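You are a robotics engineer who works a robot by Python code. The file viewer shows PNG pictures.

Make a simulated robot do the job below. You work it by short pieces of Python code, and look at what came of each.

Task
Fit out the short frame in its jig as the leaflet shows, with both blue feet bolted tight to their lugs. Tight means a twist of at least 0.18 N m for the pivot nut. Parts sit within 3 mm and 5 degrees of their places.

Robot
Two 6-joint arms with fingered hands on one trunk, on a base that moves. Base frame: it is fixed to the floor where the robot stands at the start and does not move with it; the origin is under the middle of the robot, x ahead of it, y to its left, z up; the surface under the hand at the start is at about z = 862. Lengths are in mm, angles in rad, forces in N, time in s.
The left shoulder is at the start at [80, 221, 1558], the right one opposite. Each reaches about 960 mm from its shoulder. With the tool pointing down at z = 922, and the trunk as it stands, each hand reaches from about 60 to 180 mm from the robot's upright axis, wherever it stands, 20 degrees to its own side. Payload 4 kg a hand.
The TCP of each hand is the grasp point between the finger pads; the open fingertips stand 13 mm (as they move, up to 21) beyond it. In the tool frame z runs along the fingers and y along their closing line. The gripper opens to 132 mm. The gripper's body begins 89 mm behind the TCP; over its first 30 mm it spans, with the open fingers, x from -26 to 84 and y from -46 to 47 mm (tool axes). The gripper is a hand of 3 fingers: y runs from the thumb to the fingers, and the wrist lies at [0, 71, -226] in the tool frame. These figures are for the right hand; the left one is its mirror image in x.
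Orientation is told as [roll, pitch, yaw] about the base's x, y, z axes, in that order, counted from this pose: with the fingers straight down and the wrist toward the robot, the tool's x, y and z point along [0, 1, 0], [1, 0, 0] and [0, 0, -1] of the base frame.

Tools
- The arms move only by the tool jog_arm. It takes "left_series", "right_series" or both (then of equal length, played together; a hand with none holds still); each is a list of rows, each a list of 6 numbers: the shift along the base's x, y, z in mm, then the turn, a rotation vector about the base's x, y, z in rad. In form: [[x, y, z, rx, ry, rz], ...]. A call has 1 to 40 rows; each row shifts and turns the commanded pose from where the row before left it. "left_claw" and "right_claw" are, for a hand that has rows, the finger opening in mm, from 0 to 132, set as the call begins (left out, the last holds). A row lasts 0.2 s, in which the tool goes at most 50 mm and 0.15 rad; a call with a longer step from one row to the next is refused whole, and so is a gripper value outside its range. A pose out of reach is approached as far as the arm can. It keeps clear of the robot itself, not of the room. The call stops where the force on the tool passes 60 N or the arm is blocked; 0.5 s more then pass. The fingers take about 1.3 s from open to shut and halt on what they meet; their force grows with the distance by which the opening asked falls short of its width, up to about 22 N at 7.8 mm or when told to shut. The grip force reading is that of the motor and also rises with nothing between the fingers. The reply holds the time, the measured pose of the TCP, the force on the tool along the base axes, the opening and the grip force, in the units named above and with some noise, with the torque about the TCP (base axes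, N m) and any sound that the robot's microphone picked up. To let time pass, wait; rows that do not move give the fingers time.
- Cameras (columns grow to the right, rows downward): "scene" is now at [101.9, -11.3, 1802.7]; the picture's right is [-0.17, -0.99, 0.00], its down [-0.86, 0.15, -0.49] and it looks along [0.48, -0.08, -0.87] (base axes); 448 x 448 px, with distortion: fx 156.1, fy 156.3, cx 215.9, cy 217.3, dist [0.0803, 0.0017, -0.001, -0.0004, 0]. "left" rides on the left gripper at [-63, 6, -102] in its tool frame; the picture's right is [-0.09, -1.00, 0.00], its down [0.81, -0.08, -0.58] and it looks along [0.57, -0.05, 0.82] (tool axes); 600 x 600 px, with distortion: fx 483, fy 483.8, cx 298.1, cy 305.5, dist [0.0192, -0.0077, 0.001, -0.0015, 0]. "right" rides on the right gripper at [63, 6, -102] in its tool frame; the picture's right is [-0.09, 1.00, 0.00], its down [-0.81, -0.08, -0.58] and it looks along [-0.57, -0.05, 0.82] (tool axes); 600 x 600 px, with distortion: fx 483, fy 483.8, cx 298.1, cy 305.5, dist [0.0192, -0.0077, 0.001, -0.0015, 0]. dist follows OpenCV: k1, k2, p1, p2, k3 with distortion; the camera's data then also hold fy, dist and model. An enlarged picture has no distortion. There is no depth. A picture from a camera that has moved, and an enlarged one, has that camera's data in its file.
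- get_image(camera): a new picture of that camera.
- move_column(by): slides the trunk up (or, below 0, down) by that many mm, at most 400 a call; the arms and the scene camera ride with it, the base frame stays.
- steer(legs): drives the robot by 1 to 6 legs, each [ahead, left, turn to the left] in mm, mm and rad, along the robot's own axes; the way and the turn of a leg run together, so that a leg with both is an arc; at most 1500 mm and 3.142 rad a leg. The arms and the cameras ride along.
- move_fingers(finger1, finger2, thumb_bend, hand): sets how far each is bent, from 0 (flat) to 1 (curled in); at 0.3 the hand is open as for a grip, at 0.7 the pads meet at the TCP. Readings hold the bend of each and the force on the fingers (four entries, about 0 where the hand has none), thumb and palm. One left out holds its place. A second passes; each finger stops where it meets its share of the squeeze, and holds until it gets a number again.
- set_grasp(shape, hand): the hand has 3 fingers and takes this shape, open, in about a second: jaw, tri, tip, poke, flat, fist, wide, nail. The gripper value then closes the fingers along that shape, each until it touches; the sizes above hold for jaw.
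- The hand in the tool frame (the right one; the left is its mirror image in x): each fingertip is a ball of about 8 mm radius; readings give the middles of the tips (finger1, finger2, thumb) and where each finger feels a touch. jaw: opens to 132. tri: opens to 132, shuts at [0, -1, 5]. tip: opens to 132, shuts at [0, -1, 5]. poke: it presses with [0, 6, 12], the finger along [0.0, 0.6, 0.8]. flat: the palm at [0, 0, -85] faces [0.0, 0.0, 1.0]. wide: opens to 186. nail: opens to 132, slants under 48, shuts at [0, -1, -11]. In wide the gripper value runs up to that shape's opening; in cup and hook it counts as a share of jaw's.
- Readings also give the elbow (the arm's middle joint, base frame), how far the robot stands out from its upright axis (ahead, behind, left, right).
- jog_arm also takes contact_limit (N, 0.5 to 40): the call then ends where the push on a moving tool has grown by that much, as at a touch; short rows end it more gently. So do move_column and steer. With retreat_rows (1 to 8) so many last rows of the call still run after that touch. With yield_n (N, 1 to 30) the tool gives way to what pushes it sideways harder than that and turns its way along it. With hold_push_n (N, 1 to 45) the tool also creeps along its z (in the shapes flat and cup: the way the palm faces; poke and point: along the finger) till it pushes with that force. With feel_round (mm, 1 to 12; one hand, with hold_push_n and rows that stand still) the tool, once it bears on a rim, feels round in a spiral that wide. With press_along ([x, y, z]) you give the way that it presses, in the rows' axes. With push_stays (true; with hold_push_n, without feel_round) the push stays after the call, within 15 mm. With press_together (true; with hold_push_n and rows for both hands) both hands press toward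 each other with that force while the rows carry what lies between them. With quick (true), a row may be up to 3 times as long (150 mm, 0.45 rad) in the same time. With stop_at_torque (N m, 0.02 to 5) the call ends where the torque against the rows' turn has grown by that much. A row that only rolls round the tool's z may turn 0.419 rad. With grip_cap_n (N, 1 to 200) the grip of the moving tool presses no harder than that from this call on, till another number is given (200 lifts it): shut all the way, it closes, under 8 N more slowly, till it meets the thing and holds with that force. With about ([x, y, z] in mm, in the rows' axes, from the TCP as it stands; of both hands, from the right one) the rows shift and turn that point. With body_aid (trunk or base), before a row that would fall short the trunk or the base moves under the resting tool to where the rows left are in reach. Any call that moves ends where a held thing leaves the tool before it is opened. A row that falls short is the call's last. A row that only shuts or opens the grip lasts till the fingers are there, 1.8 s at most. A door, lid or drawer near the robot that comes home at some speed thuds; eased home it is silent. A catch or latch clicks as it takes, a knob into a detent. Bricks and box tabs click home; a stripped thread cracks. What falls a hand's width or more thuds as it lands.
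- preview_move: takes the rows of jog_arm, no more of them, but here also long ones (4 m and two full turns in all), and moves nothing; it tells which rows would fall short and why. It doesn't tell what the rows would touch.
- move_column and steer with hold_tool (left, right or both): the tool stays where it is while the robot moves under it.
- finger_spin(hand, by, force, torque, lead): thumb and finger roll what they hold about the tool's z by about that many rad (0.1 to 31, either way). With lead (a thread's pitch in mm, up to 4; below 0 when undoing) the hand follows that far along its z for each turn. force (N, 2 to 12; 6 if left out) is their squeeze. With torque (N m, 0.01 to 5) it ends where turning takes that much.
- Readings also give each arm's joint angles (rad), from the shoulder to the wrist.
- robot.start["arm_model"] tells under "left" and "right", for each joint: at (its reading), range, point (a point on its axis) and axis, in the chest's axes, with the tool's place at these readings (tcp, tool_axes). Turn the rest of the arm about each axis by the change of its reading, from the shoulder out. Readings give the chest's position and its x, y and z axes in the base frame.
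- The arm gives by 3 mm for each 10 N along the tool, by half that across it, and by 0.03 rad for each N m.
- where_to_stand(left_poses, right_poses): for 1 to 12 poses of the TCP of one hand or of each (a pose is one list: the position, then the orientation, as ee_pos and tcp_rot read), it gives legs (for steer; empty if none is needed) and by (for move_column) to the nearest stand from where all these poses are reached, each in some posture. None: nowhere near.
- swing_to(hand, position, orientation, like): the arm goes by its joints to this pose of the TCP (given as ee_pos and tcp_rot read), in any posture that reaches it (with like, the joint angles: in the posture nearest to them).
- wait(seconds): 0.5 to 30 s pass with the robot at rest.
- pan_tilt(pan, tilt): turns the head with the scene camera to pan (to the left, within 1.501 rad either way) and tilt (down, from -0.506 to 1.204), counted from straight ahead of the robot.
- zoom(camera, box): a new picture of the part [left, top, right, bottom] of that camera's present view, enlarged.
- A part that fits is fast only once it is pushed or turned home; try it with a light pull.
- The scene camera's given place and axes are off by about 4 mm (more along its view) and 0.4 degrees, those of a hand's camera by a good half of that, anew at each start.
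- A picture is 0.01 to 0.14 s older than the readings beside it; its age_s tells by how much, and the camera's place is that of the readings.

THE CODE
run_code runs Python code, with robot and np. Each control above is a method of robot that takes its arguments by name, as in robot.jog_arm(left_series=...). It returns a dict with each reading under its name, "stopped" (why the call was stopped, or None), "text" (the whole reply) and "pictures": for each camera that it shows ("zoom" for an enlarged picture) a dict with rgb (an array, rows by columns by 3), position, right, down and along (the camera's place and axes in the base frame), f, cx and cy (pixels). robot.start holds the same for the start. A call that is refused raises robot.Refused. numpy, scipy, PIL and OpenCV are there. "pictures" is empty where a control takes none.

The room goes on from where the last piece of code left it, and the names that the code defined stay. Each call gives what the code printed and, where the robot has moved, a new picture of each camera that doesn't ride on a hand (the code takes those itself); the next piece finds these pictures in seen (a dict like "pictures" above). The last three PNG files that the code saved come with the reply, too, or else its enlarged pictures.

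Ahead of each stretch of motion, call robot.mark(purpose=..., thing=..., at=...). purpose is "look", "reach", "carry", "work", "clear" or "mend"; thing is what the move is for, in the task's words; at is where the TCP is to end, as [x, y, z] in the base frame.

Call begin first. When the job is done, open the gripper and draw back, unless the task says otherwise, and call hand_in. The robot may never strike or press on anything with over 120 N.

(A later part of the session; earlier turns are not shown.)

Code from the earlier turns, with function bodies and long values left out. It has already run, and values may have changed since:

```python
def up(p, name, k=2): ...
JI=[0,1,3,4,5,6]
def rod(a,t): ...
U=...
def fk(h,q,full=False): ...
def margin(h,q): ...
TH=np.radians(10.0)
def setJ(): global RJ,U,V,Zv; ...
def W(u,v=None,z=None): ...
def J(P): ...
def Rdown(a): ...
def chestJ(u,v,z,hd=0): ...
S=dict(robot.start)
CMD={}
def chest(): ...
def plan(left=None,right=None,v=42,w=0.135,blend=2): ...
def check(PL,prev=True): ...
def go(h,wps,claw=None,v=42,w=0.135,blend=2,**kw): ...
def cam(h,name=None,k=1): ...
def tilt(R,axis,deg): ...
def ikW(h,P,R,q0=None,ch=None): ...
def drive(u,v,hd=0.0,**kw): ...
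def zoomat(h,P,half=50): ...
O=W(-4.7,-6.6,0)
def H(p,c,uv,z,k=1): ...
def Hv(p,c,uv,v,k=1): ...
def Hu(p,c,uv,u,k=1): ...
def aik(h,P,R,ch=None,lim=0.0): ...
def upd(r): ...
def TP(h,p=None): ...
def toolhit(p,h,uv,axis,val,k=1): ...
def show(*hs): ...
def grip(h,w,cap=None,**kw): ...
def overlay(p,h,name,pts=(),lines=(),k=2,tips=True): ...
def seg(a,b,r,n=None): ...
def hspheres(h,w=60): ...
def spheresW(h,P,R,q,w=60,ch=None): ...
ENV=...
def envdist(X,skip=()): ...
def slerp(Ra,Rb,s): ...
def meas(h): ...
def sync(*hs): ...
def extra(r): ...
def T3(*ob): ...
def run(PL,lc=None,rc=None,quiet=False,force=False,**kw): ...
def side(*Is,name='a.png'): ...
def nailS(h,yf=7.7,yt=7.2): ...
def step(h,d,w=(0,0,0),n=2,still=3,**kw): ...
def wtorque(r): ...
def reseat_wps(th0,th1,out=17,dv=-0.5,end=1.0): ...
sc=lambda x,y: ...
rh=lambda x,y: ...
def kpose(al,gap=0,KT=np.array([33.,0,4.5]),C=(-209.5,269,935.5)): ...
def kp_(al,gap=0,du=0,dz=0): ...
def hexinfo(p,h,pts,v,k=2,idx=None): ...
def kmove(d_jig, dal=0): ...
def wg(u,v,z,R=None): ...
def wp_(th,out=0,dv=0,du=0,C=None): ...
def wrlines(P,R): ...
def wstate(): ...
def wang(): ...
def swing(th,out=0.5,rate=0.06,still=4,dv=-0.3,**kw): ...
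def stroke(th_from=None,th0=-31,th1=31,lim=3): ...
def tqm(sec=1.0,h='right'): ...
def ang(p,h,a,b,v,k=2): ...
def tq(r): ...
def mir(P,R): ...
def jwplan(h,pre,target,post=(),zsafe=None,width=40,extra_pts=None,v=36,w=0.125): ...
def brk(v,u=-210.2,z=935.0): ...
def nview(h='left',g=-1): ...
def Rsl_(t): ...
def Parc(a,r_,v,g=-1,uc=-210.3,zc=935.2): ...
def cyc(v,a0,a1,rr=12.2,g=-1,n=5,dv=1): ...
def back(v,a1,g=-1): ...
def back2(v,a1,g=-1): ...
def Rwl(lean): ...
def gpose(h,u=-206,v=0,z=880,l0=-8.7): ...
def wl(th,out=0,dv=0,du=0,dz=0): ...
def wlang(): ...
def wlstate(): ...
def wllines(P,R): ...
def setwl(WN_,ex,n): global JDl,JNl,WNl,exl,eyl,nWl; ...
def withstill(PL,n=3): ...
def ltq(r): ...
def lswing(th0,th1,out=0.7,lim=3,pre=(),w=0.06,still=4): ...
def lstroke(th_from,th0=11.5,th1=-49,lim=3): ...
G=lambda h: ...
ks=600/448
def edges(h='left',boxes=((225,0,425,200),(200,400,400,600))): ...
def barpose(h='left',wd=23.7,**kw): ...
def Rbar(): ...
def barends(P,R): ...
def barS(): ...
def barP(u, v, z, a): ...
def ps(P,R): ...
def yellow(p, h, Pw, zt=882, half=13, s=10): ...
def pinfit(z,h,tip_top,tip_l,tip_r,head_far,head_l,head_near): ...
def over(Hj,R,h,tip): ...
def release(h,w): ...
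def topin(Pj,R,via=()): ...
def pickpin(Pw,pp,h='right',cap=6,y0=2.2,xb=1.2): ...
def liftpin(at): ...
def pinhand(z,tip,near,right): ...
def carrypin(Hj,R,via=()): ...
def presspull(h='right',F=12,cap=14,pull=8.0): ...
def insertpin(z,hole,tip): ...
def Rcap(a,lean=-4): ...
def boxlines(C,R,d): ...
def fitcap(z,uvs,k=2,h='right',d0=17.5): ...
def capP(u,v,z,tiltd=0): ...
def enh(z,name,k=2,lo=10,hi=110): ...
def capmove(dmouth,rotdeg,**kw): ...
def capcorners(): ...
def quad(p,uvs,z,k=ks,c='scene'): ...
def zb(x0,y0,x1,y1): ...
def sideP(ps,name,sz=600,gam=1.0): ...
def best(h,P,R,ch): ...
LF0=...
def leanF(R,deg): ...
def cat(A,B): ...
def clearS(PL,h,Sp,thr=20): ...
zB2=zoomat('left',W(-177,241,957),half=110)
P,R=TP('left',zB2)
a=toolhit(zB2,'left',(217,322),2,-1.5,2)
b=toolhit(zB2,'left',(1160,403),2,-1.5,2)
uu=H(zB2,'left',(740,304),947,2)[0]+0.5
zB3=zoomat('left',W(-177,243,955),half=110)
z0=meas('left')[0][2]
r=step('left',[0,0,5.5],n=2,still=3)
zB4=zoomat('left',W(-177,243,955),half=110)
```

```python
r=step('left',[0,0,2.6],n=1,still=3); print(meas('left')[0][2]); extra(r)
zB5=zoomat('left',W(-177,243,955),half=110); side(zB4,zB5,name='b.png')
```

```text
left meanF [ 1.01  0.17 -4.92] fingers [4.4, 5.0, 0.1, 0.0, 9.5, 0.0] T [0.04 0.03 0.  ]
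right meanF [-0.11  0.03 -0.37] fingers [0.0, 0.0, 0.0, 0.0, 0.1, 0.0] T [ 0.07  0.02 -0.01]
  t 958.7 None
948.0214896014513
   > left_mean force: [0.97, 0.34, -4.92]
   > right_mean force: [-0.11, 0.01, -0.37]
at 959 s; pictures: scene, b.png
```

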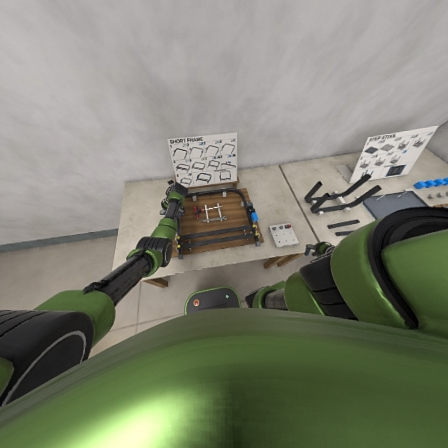

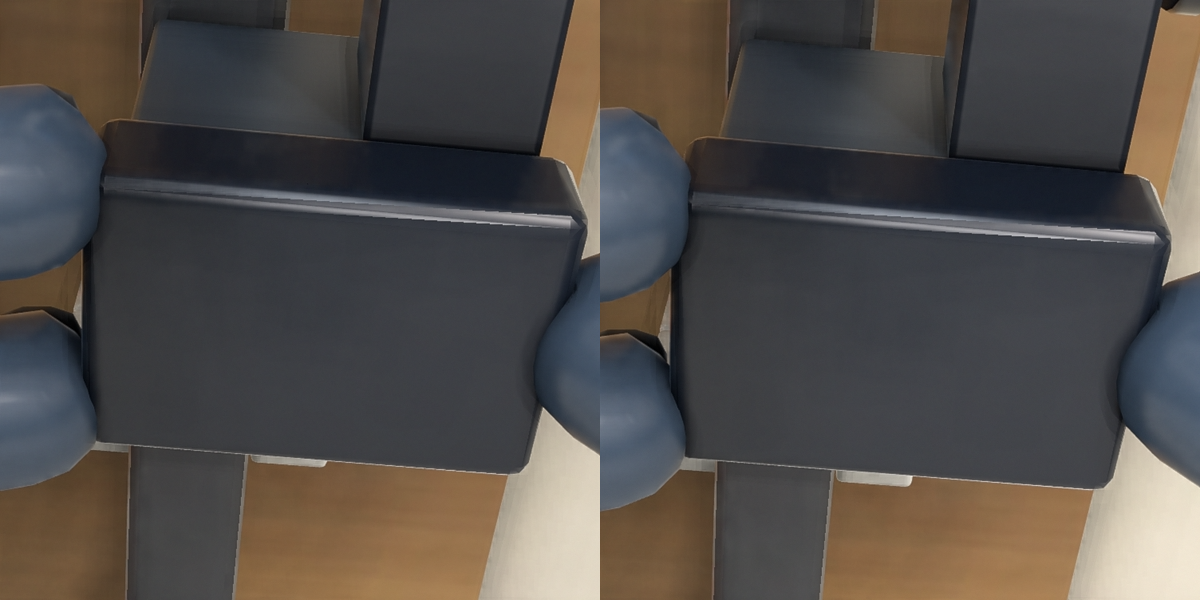

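```python
chB=chestJ(-535,50,1560)
def leanx(a,deg): return Rdown(a)@rod(np.array([1.,0,0]),np.radians(deg))   # + : top toward tool +y (fingers lower)
Rd=leanx(203,28); print(Rd[:,2]@RJ)
Cf=W(185.5,274.8,861)
Pd=Cf+np.array([0,0,9.])-Rd@np.array([0,10,5])
posesL={'drag':(Pd,Rd),'drag2':(Pd+RJ@np.array([-80,45,0]),Rd),'capF2':(W(105,320,865),Rcap(203,-2.5)),'boxR180':(W(-175.4,-243,963),Rcap(180,-2.5)),'boxRup':(W(-175.4,-243,1000),Rcap(180,-2.5)),
 'grip11':(W(-400,498.5,868),Rdown(10.9)),'grip11up':(W(-400,498.5,930),Rdown(10.9)),'bowC':(W(-2,0,915),Rdown(180))}
for k,(P,R) in posesL.items():
    L=[q for q in aik('left',P,R,chB) if q[5]<0]
    print(k,[(q[JI].round(2).tolist(),round(margin('left',q),2)) for q in L])
    if L:
        d=envdist(spheresW('left',P,R,L[0],4 if 'drag' in k else 40,chB)); print('    ',{n:int(x) for n,x in d.items() if x<30})
```

```text
[ 0.43  0.18 -0.88]
drag [([-0.12, 0.59, 0.38, -1.88, -0.5, -1.01], np.float64(0.34))]
     {'table': 10, 'wall': 20, 'shelf': 0, 'lf0': 2, 'lf1': -12, 'lf2': -26, 'lf3': -27, 'lf4': -15, 'lf5': 10}
drag2 [([-0.03, 0.19, 1.02, -1.42, -0.41, -1.56], np.float64(0.98))]
     {'table': 10}
capF2 [([0.05, 0.45, 0.78, -0.36, -0.65, -2.57], np.float64(0.43))]
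     {'table': 0, 'lf4': 29, 'lf5': 29}
boxR180 [([-1.16, 0.53, 0.96, -0.63, -1.26, -1.86], np.float64(0.71))]
     {'legR': 26, 'boxR': 6, 'lugR': 3, 'footR': 25, 'earR': 2}
boxRup [([-1.16, 0.51, 1.1, -0.61, -1.36, -1.93], np.float64(0.65))]
     {}
grip11 [([1.08, -0.26, 1.66, -0.54, -1.85, -0.92], np.float64(0.16))]
     {'table': 3}
grip11up [([1.08, -0.29, 1.87, -0.58, -2.0, -1.02], np.float64(0.01))]
     {}
bowC [([-0.61, 0.26, 1.21, -0.47, -0.94, -2.35], np.float64(0.65))]
     {'bow': 10, 'shelf': -7, 'lf0': -10, 'lf1': 0, 'lf2': 20}
at 959 s; pictures: none, as the robot has not moved
```

```python
def wristS(h,q,ch):
    Rc=rod(Zv,ch[3]); _,_,pts,axs=fk(h,q,True); w=Rc@pts[5]+np.array(ch[:3]); a=Rc@axs[5]
    return np.array(seg(w-a*28,w+a*28,47))
def bodyS(h,P,R,q,w,ch):
    Hs=hspheres(h,w); Hs=Hs[~((abs(Hs[:,1]-71)<1)&(abs(Hs[:,2]+226)<1)&(Hs[:,3]==50))]
    X=np.c_[Hs[:,:3]@R.T+P,Hs[:,3]]
    Rc=rod(Zv,ch[3]); _,_,pts,_=fk(h,q,True); pts=pts@Rc.T+np.array(ch[:3])
    return np.vstack([X,wristS(h,q,ch),np.array(seg(pts[2],pts[4],45))])
def leafd(X):
    Pj=(X[:,:3]-O)@RJ; a=np.array([47,0,933.]); d=np.array([np.sin(np.radians(29)),0,np.cos(np.radians(29))]); n=np.array([-d[2],0,d[0]])
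    s=(Pj-a)@d; t=(Pj-a)@n; v=np.abs(Pj[:,1])
    dd=np.sqrt(np.maximum(np.maximum(-s,s-306),0)**2+np.maximum(t,0)**2+np.maximum(v-214,0)**2)-X[:,3]
    return dd.min()
for k in [k for k in ENV if k.startswith('lf')]: ENV.pop(k)
_envdist=globals().get('_envdist',envdist)
def envdist(X,skip=()):
    o=_envdist(X,skip); o['leaflet']=leafd(X); return o
ENV['leaflet']=[(900,901),(0,1),(0,1)]
res=[]
for ub in (-535,-515):
  chB=chestJ(ub,50,1560)
  for a in (190,200,210,220,235,250,270):
    for lu in (0,8,15,22,30,40):
        for lv in (0,8,15,22,30):
            R=tilt(tilt(Rdown(a),V,-lu),U,-lv)
            tips=np.array([[12,10,5.3],[-12,10,5.3],[0,-10,3.8]]); zt=(tips@R.T)[:,2]; i=zt.argmin()
            P=Cf+np.array([0,0,9.])-R@tips[i]
            L=[q for q in aik('left',P,R,chB) if q[5]<0]
            if not L: continue
            q=L[0]; d=envdist(bodyS('left',P,R,q,4,chB)); c=min(d['wall'],d['shelf'],d['leaflet'])
            if c>12 and margin('left',q)>0.25 and q[5]<-0.35: res.append((round(c),ub,a,lu,lv,i,(zt-zt.min()).round(1).tolist(),q[JI].round(2).tolist(),int(d['wall']),int(d['shelf']),int(d['leaflet']),int(d['table'])))
res.sort(key=lambda t:-t[0])
for t in res[:32]: print(t)
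```

```text
(24, -535, 250, 40, 30, np.int64(1), [16.7, 0.0, 3.7], [0.07, 0.49, 0.56, -0.75, -0.37, -0.9], 24, 24, 41, 10)
(24, -515, 250, 40, 30, np.int64(1), [16.7, 0.0, 3.7], [0.08, 0.39, 0.74, -0.64, -0.43, -1.02], 24, 24, 41, 10)
(23, -535, 250, 30, 30, np.int64(1), [13.9, 0.0, 1.6], [0.09, 0.63, 0.38, -0.5, -0.41, -1.25], 22, 25, 42, 10)
(23, -515, 250, 30, 30, np.int64(1), [13.9, 0.0, 1.6], [0.1, 0.49, 0.65, -0.39, -0.52, -1.37], 22, 25, 42, 10)
(22, -515, 235, 30, 30, np.int64(1), [15.4, 0.0, 5.6], [0.1, 0.45, 0.68, -0.44, -0.35, -1.53], 23, 21, 38, 10)
(21, -515, 235, 22, 30, np.int64(1), [13.3, 0.0, 3.4], [0.11, 0.55, 0.55, -0.25, -0.42, -1.78], 21, 22, 39, 10)
(20, -535, 270, 40, 22, np.int64(1), [14.3, 0.0, 0.7], [0.03, 0.52, 0.56, -0.66, -0.63, -0.78], 23, 19, 36, 10)
(20, -515, 270, 40, 22, np.int64(1), [14.3, 0.0, 0.7], [0.03, 0.42, 0.74, -0.6, -0.69, -0.85], 23, 19, 36, 10)
(18, -535, 250, 30, 22, np.int64(1), [13.5, 0.0, 4.1], [0.04, 0.59, 0.49, -0.73, -0.52, -1.1], 22, 17, 34, 10)
(18, -515, 250, 22, 22, np.int64(1), [10.9, 0.0, 2.1], [0.05, 0.58, 0.54, -0.53, -0.64, -1.37], 21, 18, 35, 10)
(18, -515, 250, 30, 22, np.int64(1), [13.5, 0.0, 4.1], [0.04, 0.47, 0.7, -0.63, -0.59, -1.21], 22, 17, 34, 10)
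(17, -535, 250, 40, 22, np.int64(1), [16.5, 0.0, 6.4], [0.02, 0.47, 0.61, -0.98, -0.47, -0.76], 24, 16, 33, 10)
(17, -515, 250, 40, 22, np.int64(1), [16.5, 0.0, 6.4], [0.02, 0.38, 0.77, -0.89, -0.51, -0.87], 24, 16, 33, 10)
(16, -535, 190, 30, 30, np.int64(1), [13.6, 0.0, 14.7], [0.14, 0.58, 0.33, 2.49, -0.35, 1.2], 19, 16, 33, 10)
(16, -515, 270, 22, 15, np.int64(1), [8.7, 0.0, 0.5], [0.0, 0.71, 0.32, -0.64, -0.82, -1.0], 19, 16, 18, 9)
(15, -535, 235, 22, 22, np.int64(1), [12.0, 0.0, 5.1], [0.05, 0.69, 0.31, -0.72, -0.37, -1.37], 21, 14, 31, 10)
(15, -515, 235, 15, 22, np.int64(1), [9.9, 0.0, 2.9], [0.06, 0.66, 0.41, -0.46, -0.5, -1.7], 15, 15, 32, 10)
(15, -515, 235, 22, 22, np.int64(1), [12.0, 0.0, 5.1], [0.05, 0.52, 0.63, -0.53, -0.49, -1.58], 21, 14, 31, 10)
(15, -515, 270, 30, 15, np.int64(1), [11.6, 0.0, 1.9], [-0.0, 0.53, 0.63, -0.65, -0.83, -0.95], 21, 15, 26, 10)
(14, -535, 235, 30, 22, np.int64(1), [14.3, 0.0, 7.5], [0.04, 0.53, 0.55, -0.87, -0.37, -1.18], 23, 13, 30, 10)
(14, -535, 270, 40, 15, np.int64(1), [14.9, 0.0, 3.4], [-0.01, 0.52, 0.57, -0.84, -0.69, -0.66], 23, 14, 29, 10)
(14, -515, 235, 30, 22, np.int64(1), [14.3, 0.0, 7.5], [0.04, 0.43, 0.74, -0.74, -0.43, -1.32], 23, 13, 30, 10)
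(14, -515, 270, 40, 15, np.int64(1), [14.9, 0.0, 3.4], [-0.01, 0.42, 0.75, -0.78, -0.75, -0.74], 23, 14, 29, 10)
(12, -535, 235, 40, 22, np.int64(1), [16.9, 0.0, 10.2], [0.02, 0.45, 0.61, -1.35, -0.35, -0.61], 25, 12, 29, 10)
(12, -515, 235, 40, 22, np.int64(1), [16.9, 0.0, 10.2], [0.03, 0.35, 0.77, -1.2, -0.37, -0.78], 25, 12, 29, 10)
at 959 s; pictures: none, as the robot has not moved
```

```python
def wristS(h,q,ch):
    Rc=rod(Zv,ch[3]); _,_,pts,axs=fk(h,q,True); w=Rc@pts[4]+np.array(ch[:3]); a=Rc@axs[4]
    return np.array(seg(w-a*28,w+a*28,47))
chB=chestJ(-525,50,1560)
tips=np.array([[12,10,5.3],[-12,10,5.3],[0,-10,3.8]])
for a,lu,lv in ((260,32,26),(255,32,28),(265,35,24)):
    R=tilt(tilt(Rdown(a),V,-lu),U,-lv); zt=(tips@R.T)[:,2]; P=Cf+np.array([0,0,9.])-R@((tips[1]+tips[2])/2)
    q=[q for q in aik('left',P,R,chB) if q[5]<0][0]; d=envdist(bodyS('left',P,R,q,4,chB)); print(a,lu,lv,zt-zt.min(),q[JI],{n:int(x) for n,x in d.items() if x<40})
RDG=tilt(tilt(Rdown(260),V,-32),U,-26)
robot.mark(purpose='clear',thing='left black cap',at=[float(x) for x in W(-165,380,965)])
release('left',48)
Pc,Rc=CMD['left']
PL=plan(left=[(Pc+np.array([0,0,32.]),Rc),(W(-170,300,990),slerp(Rc,RDG,0.4)),(W(-165,380,965),RDG)],v=32,blend=1.5)
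check(PL); clearS(PL,'left',nailS('left',32,32))
r=run(PL)
zc=zoomat('scene',W(-175,242,955),half=19); side(zc,cam('left'),name='a.png')
```

```text
260 32 26 [13.08  0.    0.71] [ 0.05  0.5   0.64 -0.5  -0.64 -1.12] {'table': 9, 'wall': 28, 'shelf': 13, 'leaflet': 30}
255 32 28 [13.76  0.    1.36] [ 0.06  0.49  0.65 -0.48 -0.57 -1.19] {'table': 10, 'wall': 29, 'shelf': 15, 'leaflet': 32}
265 35 24 [13.38  0.    0.62] [ 0.03  0.48  0.66 -0.55 -0.67 -0.99] {'table': 9, 'wall': 27, 'shelf': 11, 'leaflet': 28}
left 8 rows; end q [ 0.2   0.14  1.44 -0.24 -1.   -1.54] min margin 0.33@1 max err 0.000 dq 0.17
every row is in reach
left fingertips at the last pose, as now bent (base frame): [[639.0, 196.0, 980.0], [658.0, 201.0, 993.0], [647.0, 259.0, 965.0]]
left near: {'boxL': (3, 0), 'lugL': (12, 0), 'earL': (19, 0)}
left J [-165.07  381.74  967.38] err [-0.07  1.74  2.38] rot err [-0.39  0.03 -0.07] F [ 0.02  0.71 -0.1 ] T [-0.01  0.03  0.  ] w 47.7 g 0.0 [0.0, 0.1, 0.1, 0.0, 0.0, 0.1] q [ 0.21  0.14  1.46 -0.23 -1.01 -1.55]
 t 962.6 stopped: None
at 963 s; pictures: scene, a.png
```

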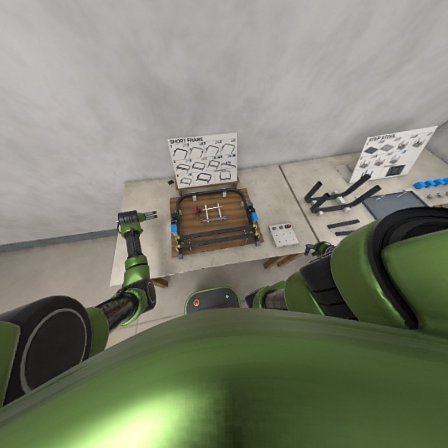

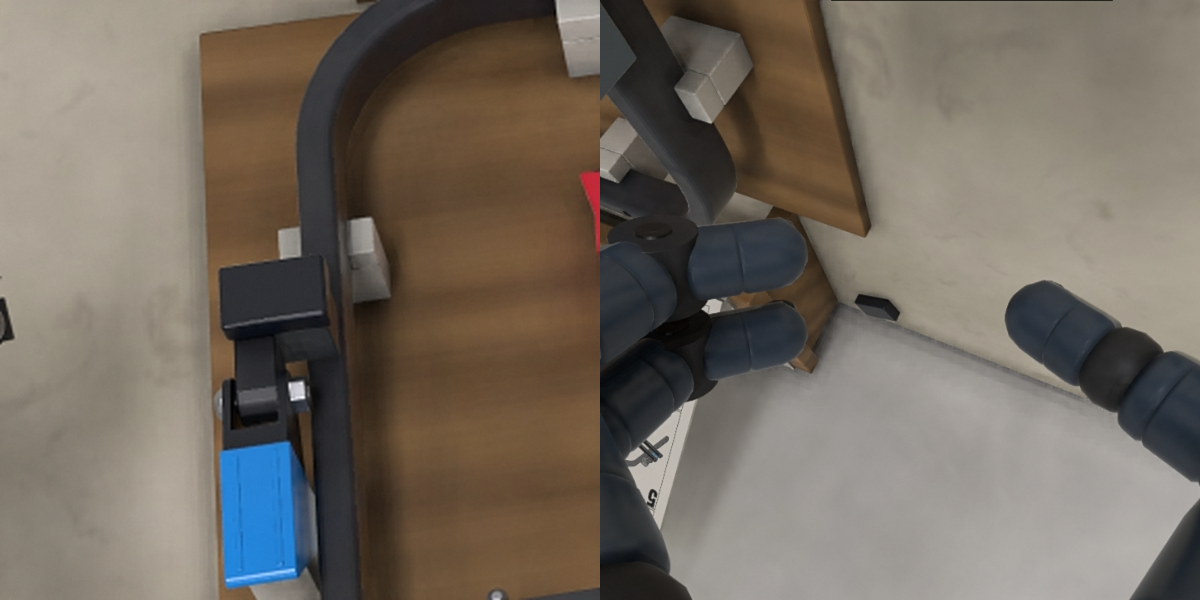

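```python
WL0=cam('left'); HD0=robot.get_image(camera='scene')['pictures']['scene']
robot.mark(purpose='reach',thing='far black cap',at=[float(x) for x in W(110,340,965)])
r=upd(robot.set_grasp(shape='jaw',hand='left')); 
x,y,a=S['robot x, y, heading']; print(J([x,y,0]),np.degrees(a-TH))
r=drive(-525,50,0.0)
WL1=cam('left'); side(WL1,cam('right'),name='a.png')
up(robot.get_image(camera='scene')['pictures']['scene'],'b.png',2)
```

```text
[-800.16   89.93    0.  ] 0.14135297381557083
base J [-526.84   50.57] hd 0.1986487533286532
left J [107.32 339.6  967.31] err [-0.17 -0.19 -0.45] rot err [-0.05 -0.02  0.03] F [0.39 1.05 0.5 ] T [ 0.04 -0.04  0.02] w 131.7 g 0.1 [0.0, 0.1, 0.0, 0.1, 0.0, 0.0] q [ 0.21  0.14  1.46 -0.23 -1.01 -1.55]
right J [-305.8  -461.16 1010.87] err [-0.86  0.21 -0.12] rot err [-0.01 -0.03  0.02] F [ 0.52  0.62 -0.2 ] T [-0.01 -0.03 -0.03] w 37.0 g 0.0 [0.0, 0.0, 0.0, 0.1, 0.1, 0.0] q [ 1.34 -0.21  2.05 -2.46  1.63 -1.22]
 t 966.4 stopped: None
at 966 s; pictures: scene, a.png, b.png
```

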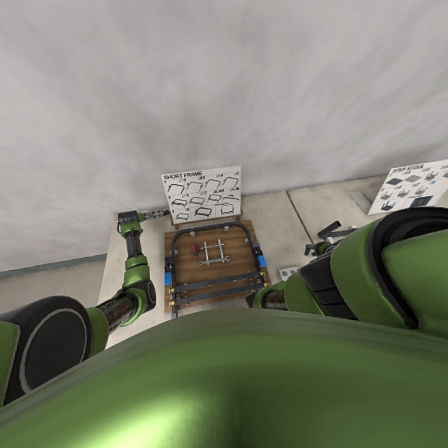

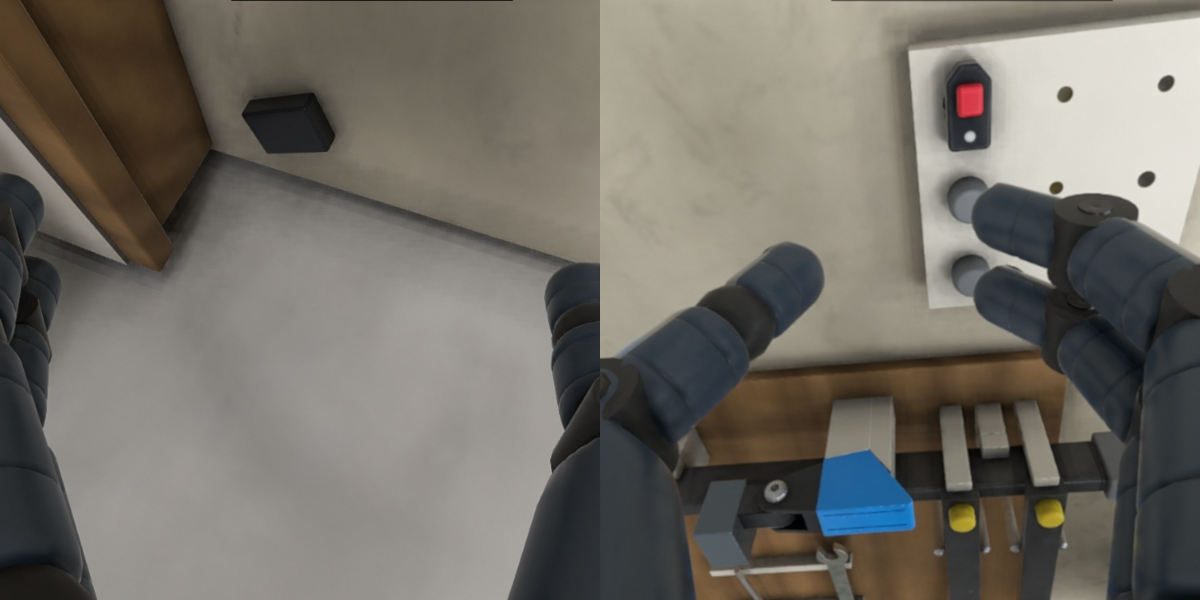

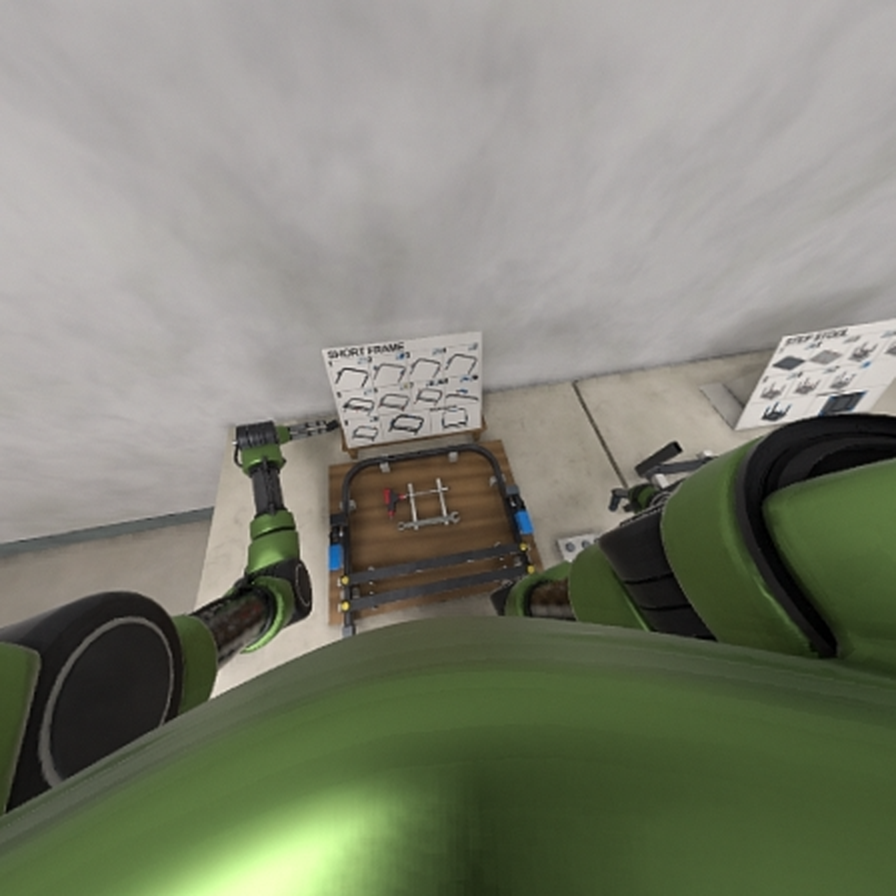

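```python
zF=zoomat('left',W(185.5,274.8,858),half=90); enh(zF,'a.png',k=2,lo=5,hi=140)
HB={k:zoomat('scene',W(*c),half=19) for k,c in dict(bowL=(-2,105,920),bowC=(-2,0,920),bowR=(-2,-135,920),boxR=(-175,-243,950)).items()}
side(HB['bowL'],HB['bowC'],name='b.png'); side(HB['bowR'],HB['boxR'],name='c.png')
print('table/leg corner',H(WL1,'left',(211,149),850),'edge',H(WL1,'left',(560,261),850))
print('shelf back-left',[Hv(WL1,'left',(161,271),vv) for vv in (229,231)])
```

```text
table/leg corner [234.82 213.7  850.  ] edge [236.69 428.58 850.  ]
shelf back-left [array([232.29, 229.  , 938.2 ]), array([228.85, 231.  , 939.28])]
at 966 s; pictures: a.png, b.png, c.png
```

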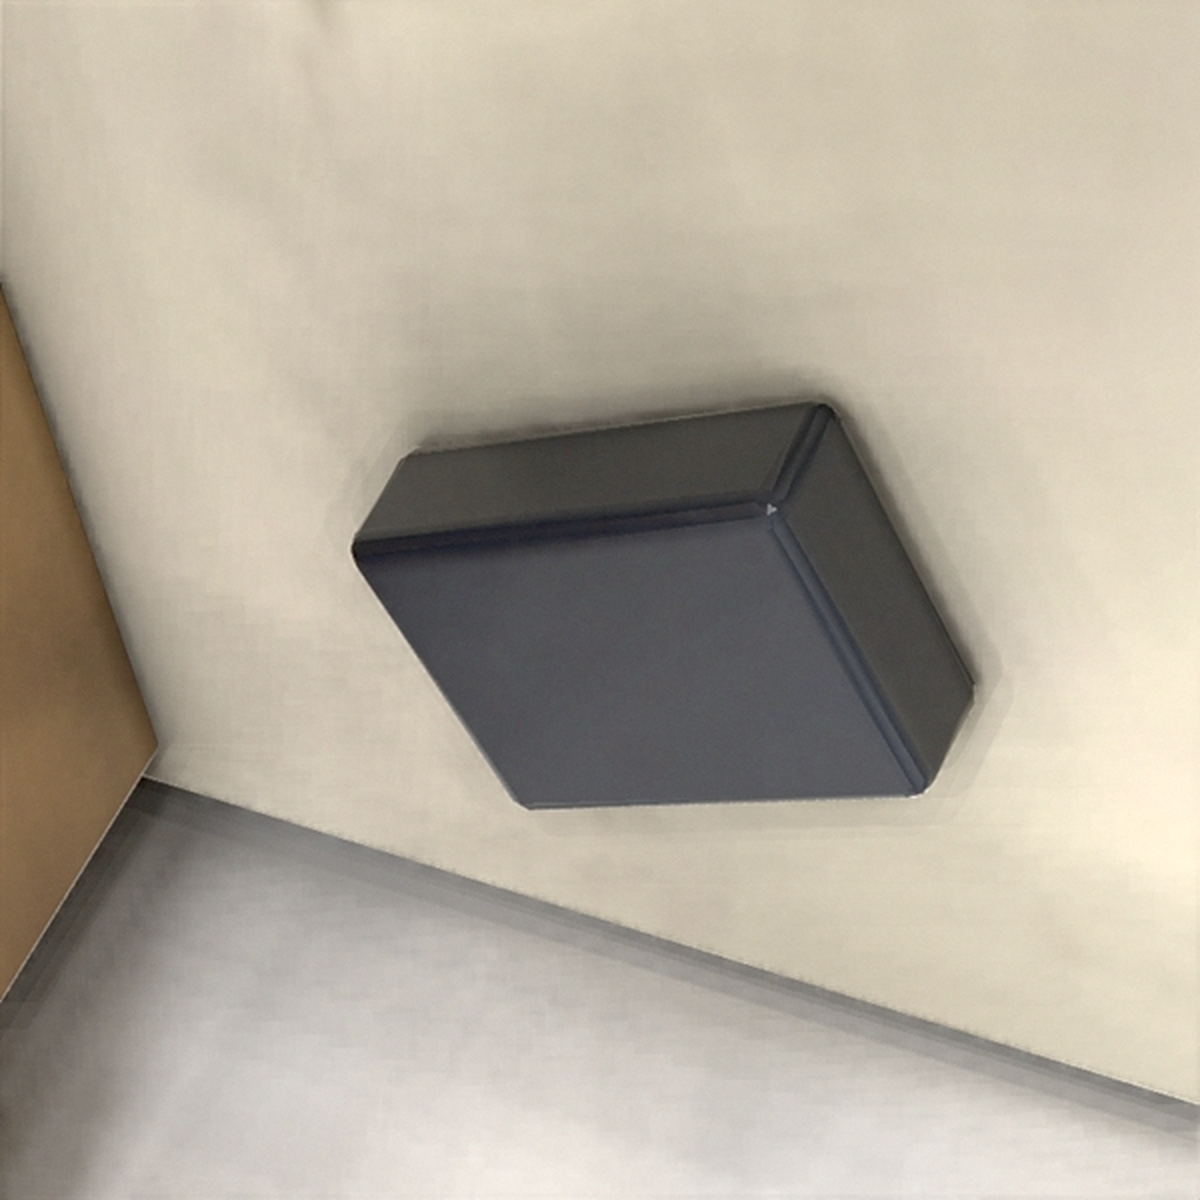

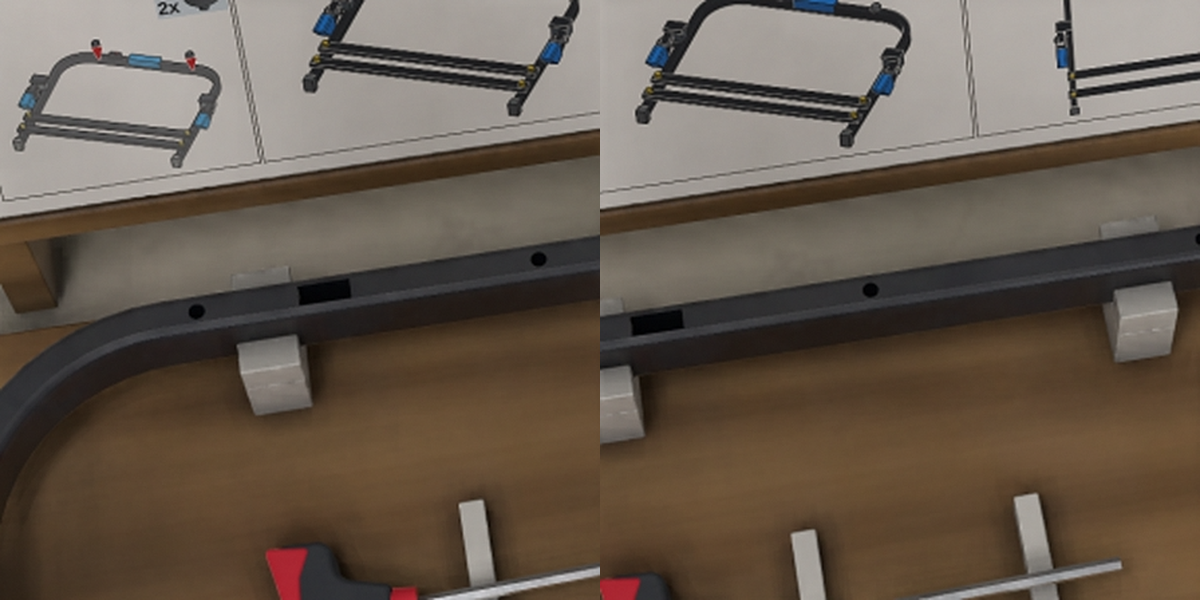

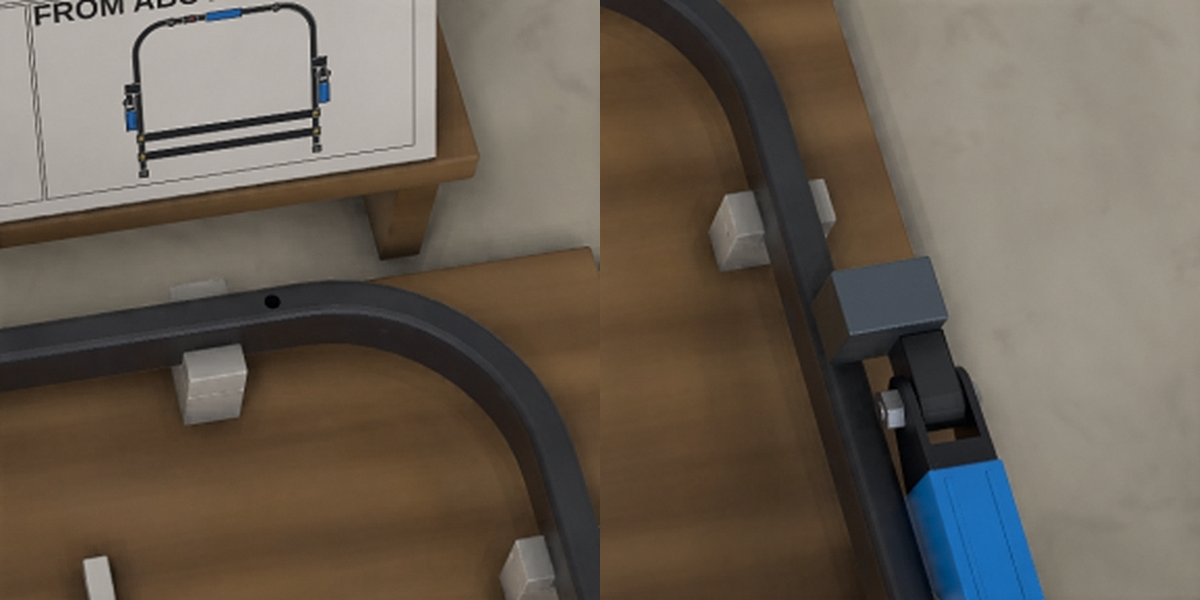

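```python
Y=quad(zF,[(346,552),(770,512),(925,797),(521,811)],861,k=2,c='left')
print('bottom',H(zF,'left',(410,450),850,2),H(zF,'left',(825,400),850,2),H(zF,'left',(977,685),850,2))
print('holes',H(HB['bowL'],'scene',(196.5,312),920.6,ks),H(HB['bowC'],'scene',(271,290),920.6,ks),H(HB['bowR'],'scene',(272.5,301.5),920.6,ks))
quad(HB['bowL'],[(298,287),(349.5,279),(351,297),(299,305)],920.6)
quad(HB['boxR'],[(231,271),(329,257),(347,319),(248,334)],956.7)
print('shelf front',[Hu(HB['bowR'],'scene',(479,157),u_,ks) for u_ in(40,44,48)], T3((HB['bowR'],'scene',(479,157),ks),(LF0['br'],'scene',(324,283),ks)), T3((HB['bowR'],'scene',(436,158),ks),(LF0['br'],'scene',(286,279),ks)))
```

```text
[[182.4, 251.5], [166.1, 288.1], [190.7, 299.2], [207.1, 262.7]] c [186.6 275.3 861. ] sides [40.1, 26.9, 40.0, 27.1] long dir -65.9
bottom [182.46 251.58 850.  ] [166.35 287.5  850.  ] [190.29 298.9  850.  ]
holes [ -1.44 134.21 920.6 ] [ -1.06  -0.89 920.6 ] [  -0.91 -135.87  920.6 ]
   [[2.6, 94.1], [2.7, 73.7], [-5.1, 74.1], [-5.2, 94.5]] c [ -1.2  84.1 920.6] sides [20.3, 7.8, 20.4, 7.8] long dir 90.1
   [[-163.5, -225.6], [-164.3, -261.9], [-187.7, -261.2], [-187.0, -224.9]] c [-175.6 -243.4  956.7] sides [36.3, 23.4, 36.3, 23.6] long dir 88.8
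shelf front [array([  40.  , -228.91,  939.95]), array([  44.  , -231.2 ,  932.53]), array([  48.  , -233.49,  925.11])] (array([  40.79, -229.45,  938.48]), [0.08, 0.08]) (array([  38.64, -209.78,  946.97]), [0.24, 0.24])
at 966 s; pictures: none, as the robot has not moved
```

```python
ENV['shelf']=[(40,240),(-231,231),(918,940)]; ENV['standlegL']=[(43,236),(198,216),(850,920)]; ENV['standlegR']=[(43,236),(-220,-198),(850,920)]
def leafd(X):
    Pj=(X[:,:3]-O)@RJ; a=np.array([42,0,940.]); d=np.array([np.sin(np.radians(30)),0,np.cos(np.radians(30))]); n=np.array([-d[2],0,d[0]])
    s=(Pj-a)@d; t=(Pj-a)@n; v=np.abs(Pj[:,1])
    dd=np.sqrt(np.maximum(np.maximum(-s,s-306),0)**2+np.maximum(t,0)**2+np.maximum(v-214,0)**2)-X[:,3]
    return dd.min()
def clearB(PL,h,ws,thr=25,Sp=None):
    q=np.array(S[h+'_joint angles'],float); D=[]; n=len(PL[h][1])
    for i,(P,R) in enumerate(zip(PL[h][1],PL[h][2])):
        q,_=ikW(h,P,R,q); w=ws(i) if callable(ws) else ws
        X=bodyS(h,P,R,q,w,chest())
        if Sp is not None: X=np.vstack([X,np.c_[Sp[:,:3]@R.T+P,Sp[:,3]]])
        D.append(envdist(X))
    print(h,'near:',{k:(int(min(d[k] for d in D)),int(np.argmin([d[k] for d in D]))) for k in D[0] if min(d[k] for d in D)<thr})
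Cf=W(186.0,277.0,861); tips=np.array([[12,8,5.3],[-12,8,5.3],[0,-9,3.8]])
PDG=Cf+np.array([0,0,9.])-RDG@((tips[1]+tips[2])/2); print(J(PDG),[J(PDG+RDG@t) for t in tips])
robot.mark(purpose='reach',thing='far black cap (fingertips on its top, to slide it clear of wall and leaflet stand)',at=[float(x) for x in PDG])
PL=plan(left=[(W(140,325,935),RDG),(PDG+RJ@np.array([-8,8,30]),RDG),(PDG+np.array([0,0,12.]),RDG)],v=16,blend=1.5)
check(PL); clearB(PL,'left',lambda i:max(0,132-20*max(i-1.5,0)))
```

```text
[188.53 278.66 876.91] [array([200.18, 270.16, 882.21]), array([180.13, 268.42, 869.12]), array([191.87, 285.58, 870.88])]
left 10 rows; end q [ 0.05  0.46  0.74 -0.46 -0.69 -1.18] min margin 0.71@9 max err 0.000 dq 0.10
every row is in reach
left fingertips at the last pose, as now bent (base frame): [[1016.0, 112.0, 904.0], [1036.0, 117.0, 916.0], [1023.0, 254.0, 859.0]]
left near: {'table': (21, 10), 'shelf': (16, 10)}
at 966 s; pictures: scene
```

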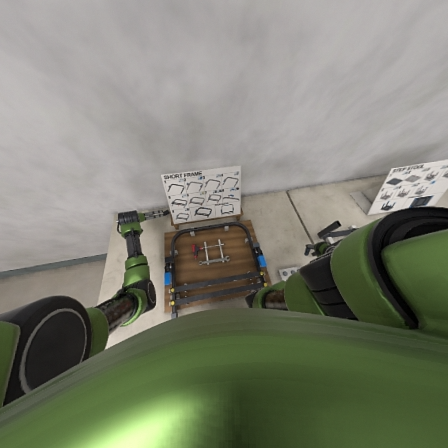

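```python
r=run(PL,lc=2,contact_limit=None) if False else run(PL,lc=2)
pl=cam('left'); print(S['left_fingertips']); P,R=TP('left'); print([J(P+R@np.array(t)) for t in S['left_fingertips']])
I=overlay(pl,'left',None,lines=boxlines(W(186.6,275.3,855.5),Rdown(114.1),(28,41,11)),k=2); zs_=zoomat('scene',W(170,275,890),half=25)
side(I,zs_,name='a.png')
```

```text
left J [189.28 279.27 888.32] err [ 0.75  0.6  -0.59] rot err [-0.43  0.07 -0.2 ] F [ 0.38  1.56 -0.1 ] T [-0.09 -0.04 -0.04] w 58.3 g 0.2 [0.1, 1.1, 0.0, 0.1, 0.1, 0.0] q [ 0.06  0.44  0.79 -0.43 -0.71 -1.21]
 t 968.9 stopped: None
[[-11.9, 38.4, 4.8], [11.9, 38.1, 5.1], [0.2, -37.2, 3.9]]
[array([176.1 , 241.15, 891.88]), array([196.2 , 243.07, 904.48]), array([197.08, 312.11, 872.22])]
at 969 s; pictures: scene, a.png
```

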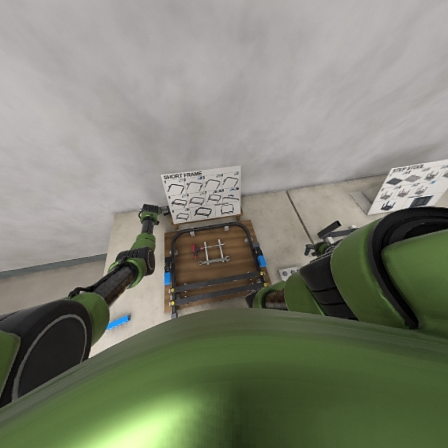

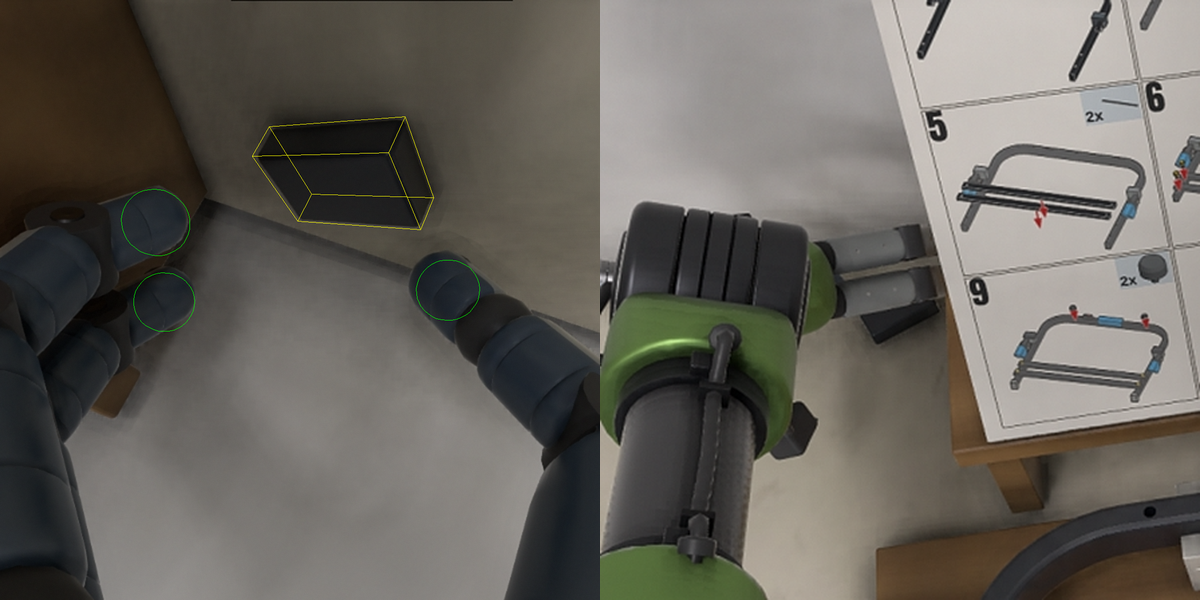

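```python
r=grip('left',2,cap=200)
pl=cam('left'); P,R=TP('left'); print([J(P+R@np.array(t)) for t in S['left_fingertips']])
I=overlay(pl,'left',None,lines=boxlines(W(186.6,275.3,855.5),Rdown(114.1),(28,41,11)),k=2); zs2=zoomat('scene',W(170,275,890),half=25)
side(I,zs2,name='a.png')
print('shelf corner now', Hu(zoomat('scene',W(-2,-135,920),half=19),'scene',(479,157),41,ks))
side(zoomat('scene',W(-2,-135,920),half=19),HB['bowR'],name='b.png')
```

```text
left J [187.98 278.77 888.55] err [-1.27 -0.37  0.25] rot err [ 0.15  0.08 -0.03] F [-0.57  0.2   0.2 ] T [-0.   -0.01  0.01] w 0.0 g 21.8 [0.1, 0.0, 0.0, 0.0, 0.1, 0.1] q [ 0.05  0.44  0.8  -0.44 -0.71 -1.2 ]
 t 971.5 stopped: None
   > left_mean force: [0.01, 0.18, 0.14]
   > right_mean force: [0.05, 0.41, 0.09]
   tips [[-12.2, 1.8, 3.0], [11.5, 0.9, 3.4], [0.4, -2.3, 1.2]]
[array([179.08, 275.11, 880.27]), array([199.26, 277.49, 892.51]), array([189.29, 280.48, 887.04])]
shelf corner now [  41.   -231.33  925.53]
at 972 s; pictures: scene, a.png, b.png
```

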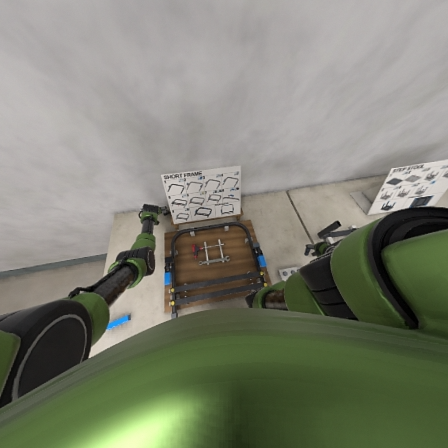

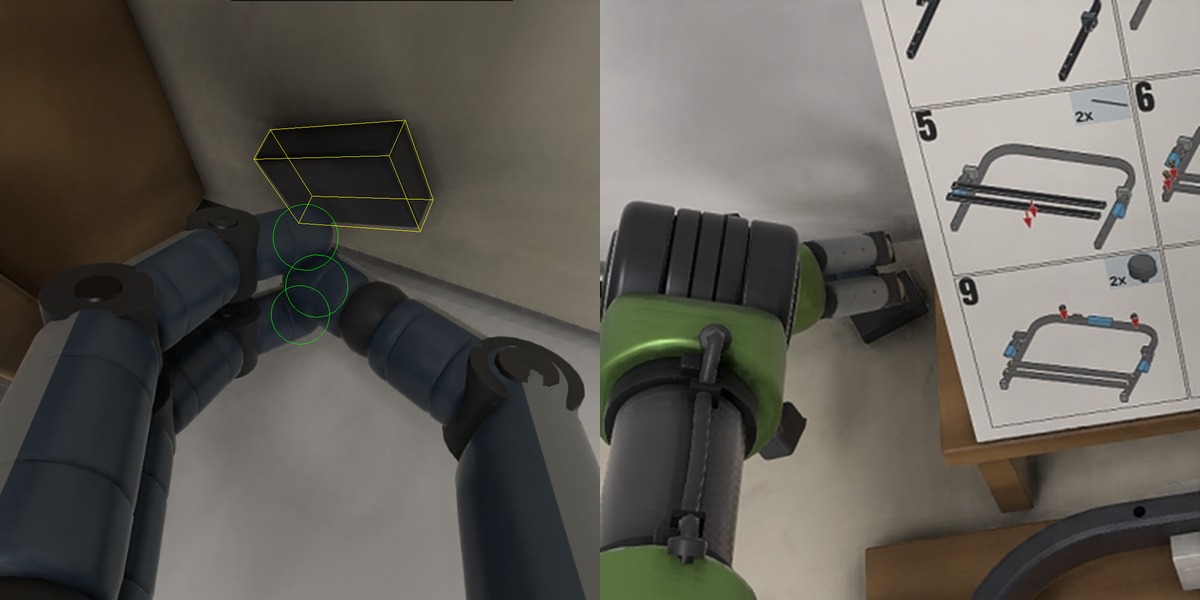

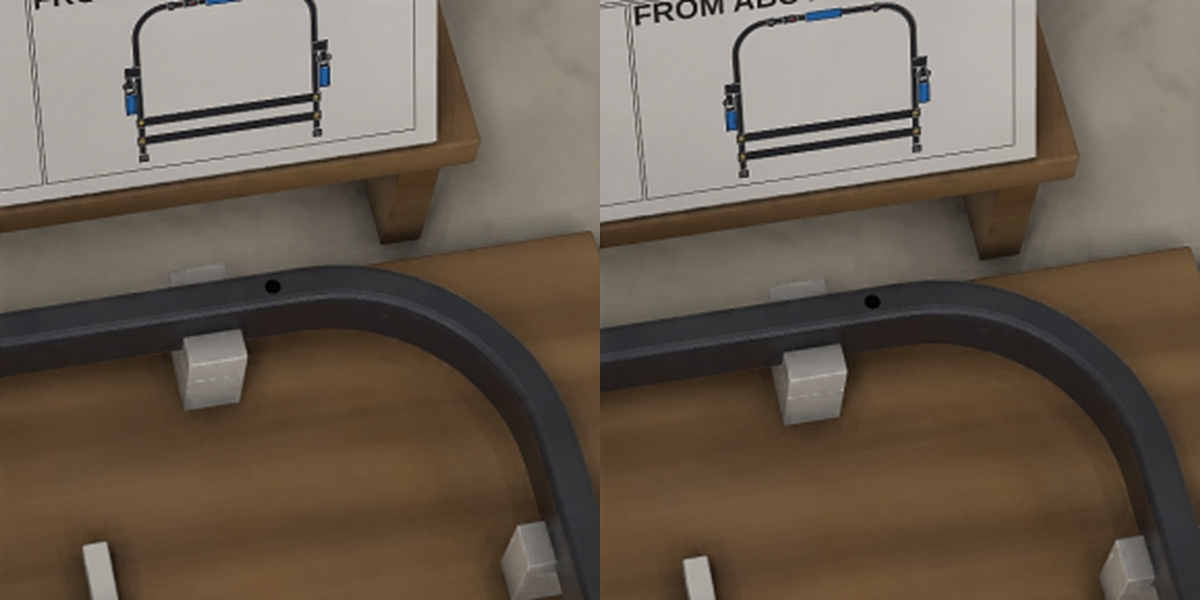

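```python
Pc,Rc=CMD['left']; P1=Pc+RJ@np.array([4.5,0.3,-5])
r=go('left',[(P1,Rc),(P1+np.array([0,0,-12.]),Rc)],v=4,blend=0.5,contact_limit=2.0)
P,R=meas('left'); tp=J(P+R@np.array(S['left_fingertips'][0])); print(tp,S['left_touch'],S['left_finger forces'])
assert r['stopped'] and 866<tp[2]<873
robot.mark(purpose='work',thing='slide the far black cap clear of the wall and leaflet stand',at=[float(x) for x in P+RJ@np.array([-80,50,0])])
d=RJ@np.array([-80,50,0.]); f=np.array([0.5,1,1.25,1.25,1.25,1.25,1,0.5]); f=f/f.sum()
r=upd(robot.jog_arm(left_series=[list(d*k)+[0,0,0] for k in f],hold_push_n=2.5,press_along=[0,0,-1])); sync('left'); show('left'); extra(r)
pl=cam('left'); side(pl,zoomat('scene',W(110,320,890),half=25),name='a.png'); print(S['left_touch'],S['left_finger forces'])
```

```text
left J [193.2  279.93 878.9 ] err [ 0.2   0.33 -1.2 ] rot err [ 0.01 -0.01  0.02] F [-0.06  0.21  2.3 ] T [-0.03 -0.    0.  ] w 0.0 g 22.2 [0.0, 0.1, 0.0, 0.1, 0.1, 0.0] q [ 0.05  0.48  0.7  -0.47 -0.67 -1.16]
 t 973.1 stopped: stopped in row 5 (left hand): the force on the tool changed by as much as was asked; the commanded pose now lies on the row's line, as far along as the tool got
   > stopped in row 5 (left hand): the force on the tool changed by as much as was asked; the commanded pose now lies on the row's line, as far along as the tool got
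[184.09 275.96 871.83] [None, [10.6, 58.0, -9.0], None] [0.0, 0.1, 0.0, 0.1, 0.1, 0.0]
left J [112.36 328.89 879.49] err [-0.72 -0.23 -0.  ] rot err [ 0.01 -0.   -0.02] F [ 0.16 -0.23  3.2 ] T [-0.01  0.02  0.03] w 0.0 g 22.0 [0.0, 0.1, 0.0, 0.1, 0.0, 0.0] q [ 0.18  0.2   1.11 -0.32 -0.75 -1.41]
 t 975.2 stopped: None
[None, [10.6, 58.0, -9.0], None] [0.0, 0.1, 0.0, 0.1, 0.0, 0.0]
at 975 s; pictures: scene, a.png
```

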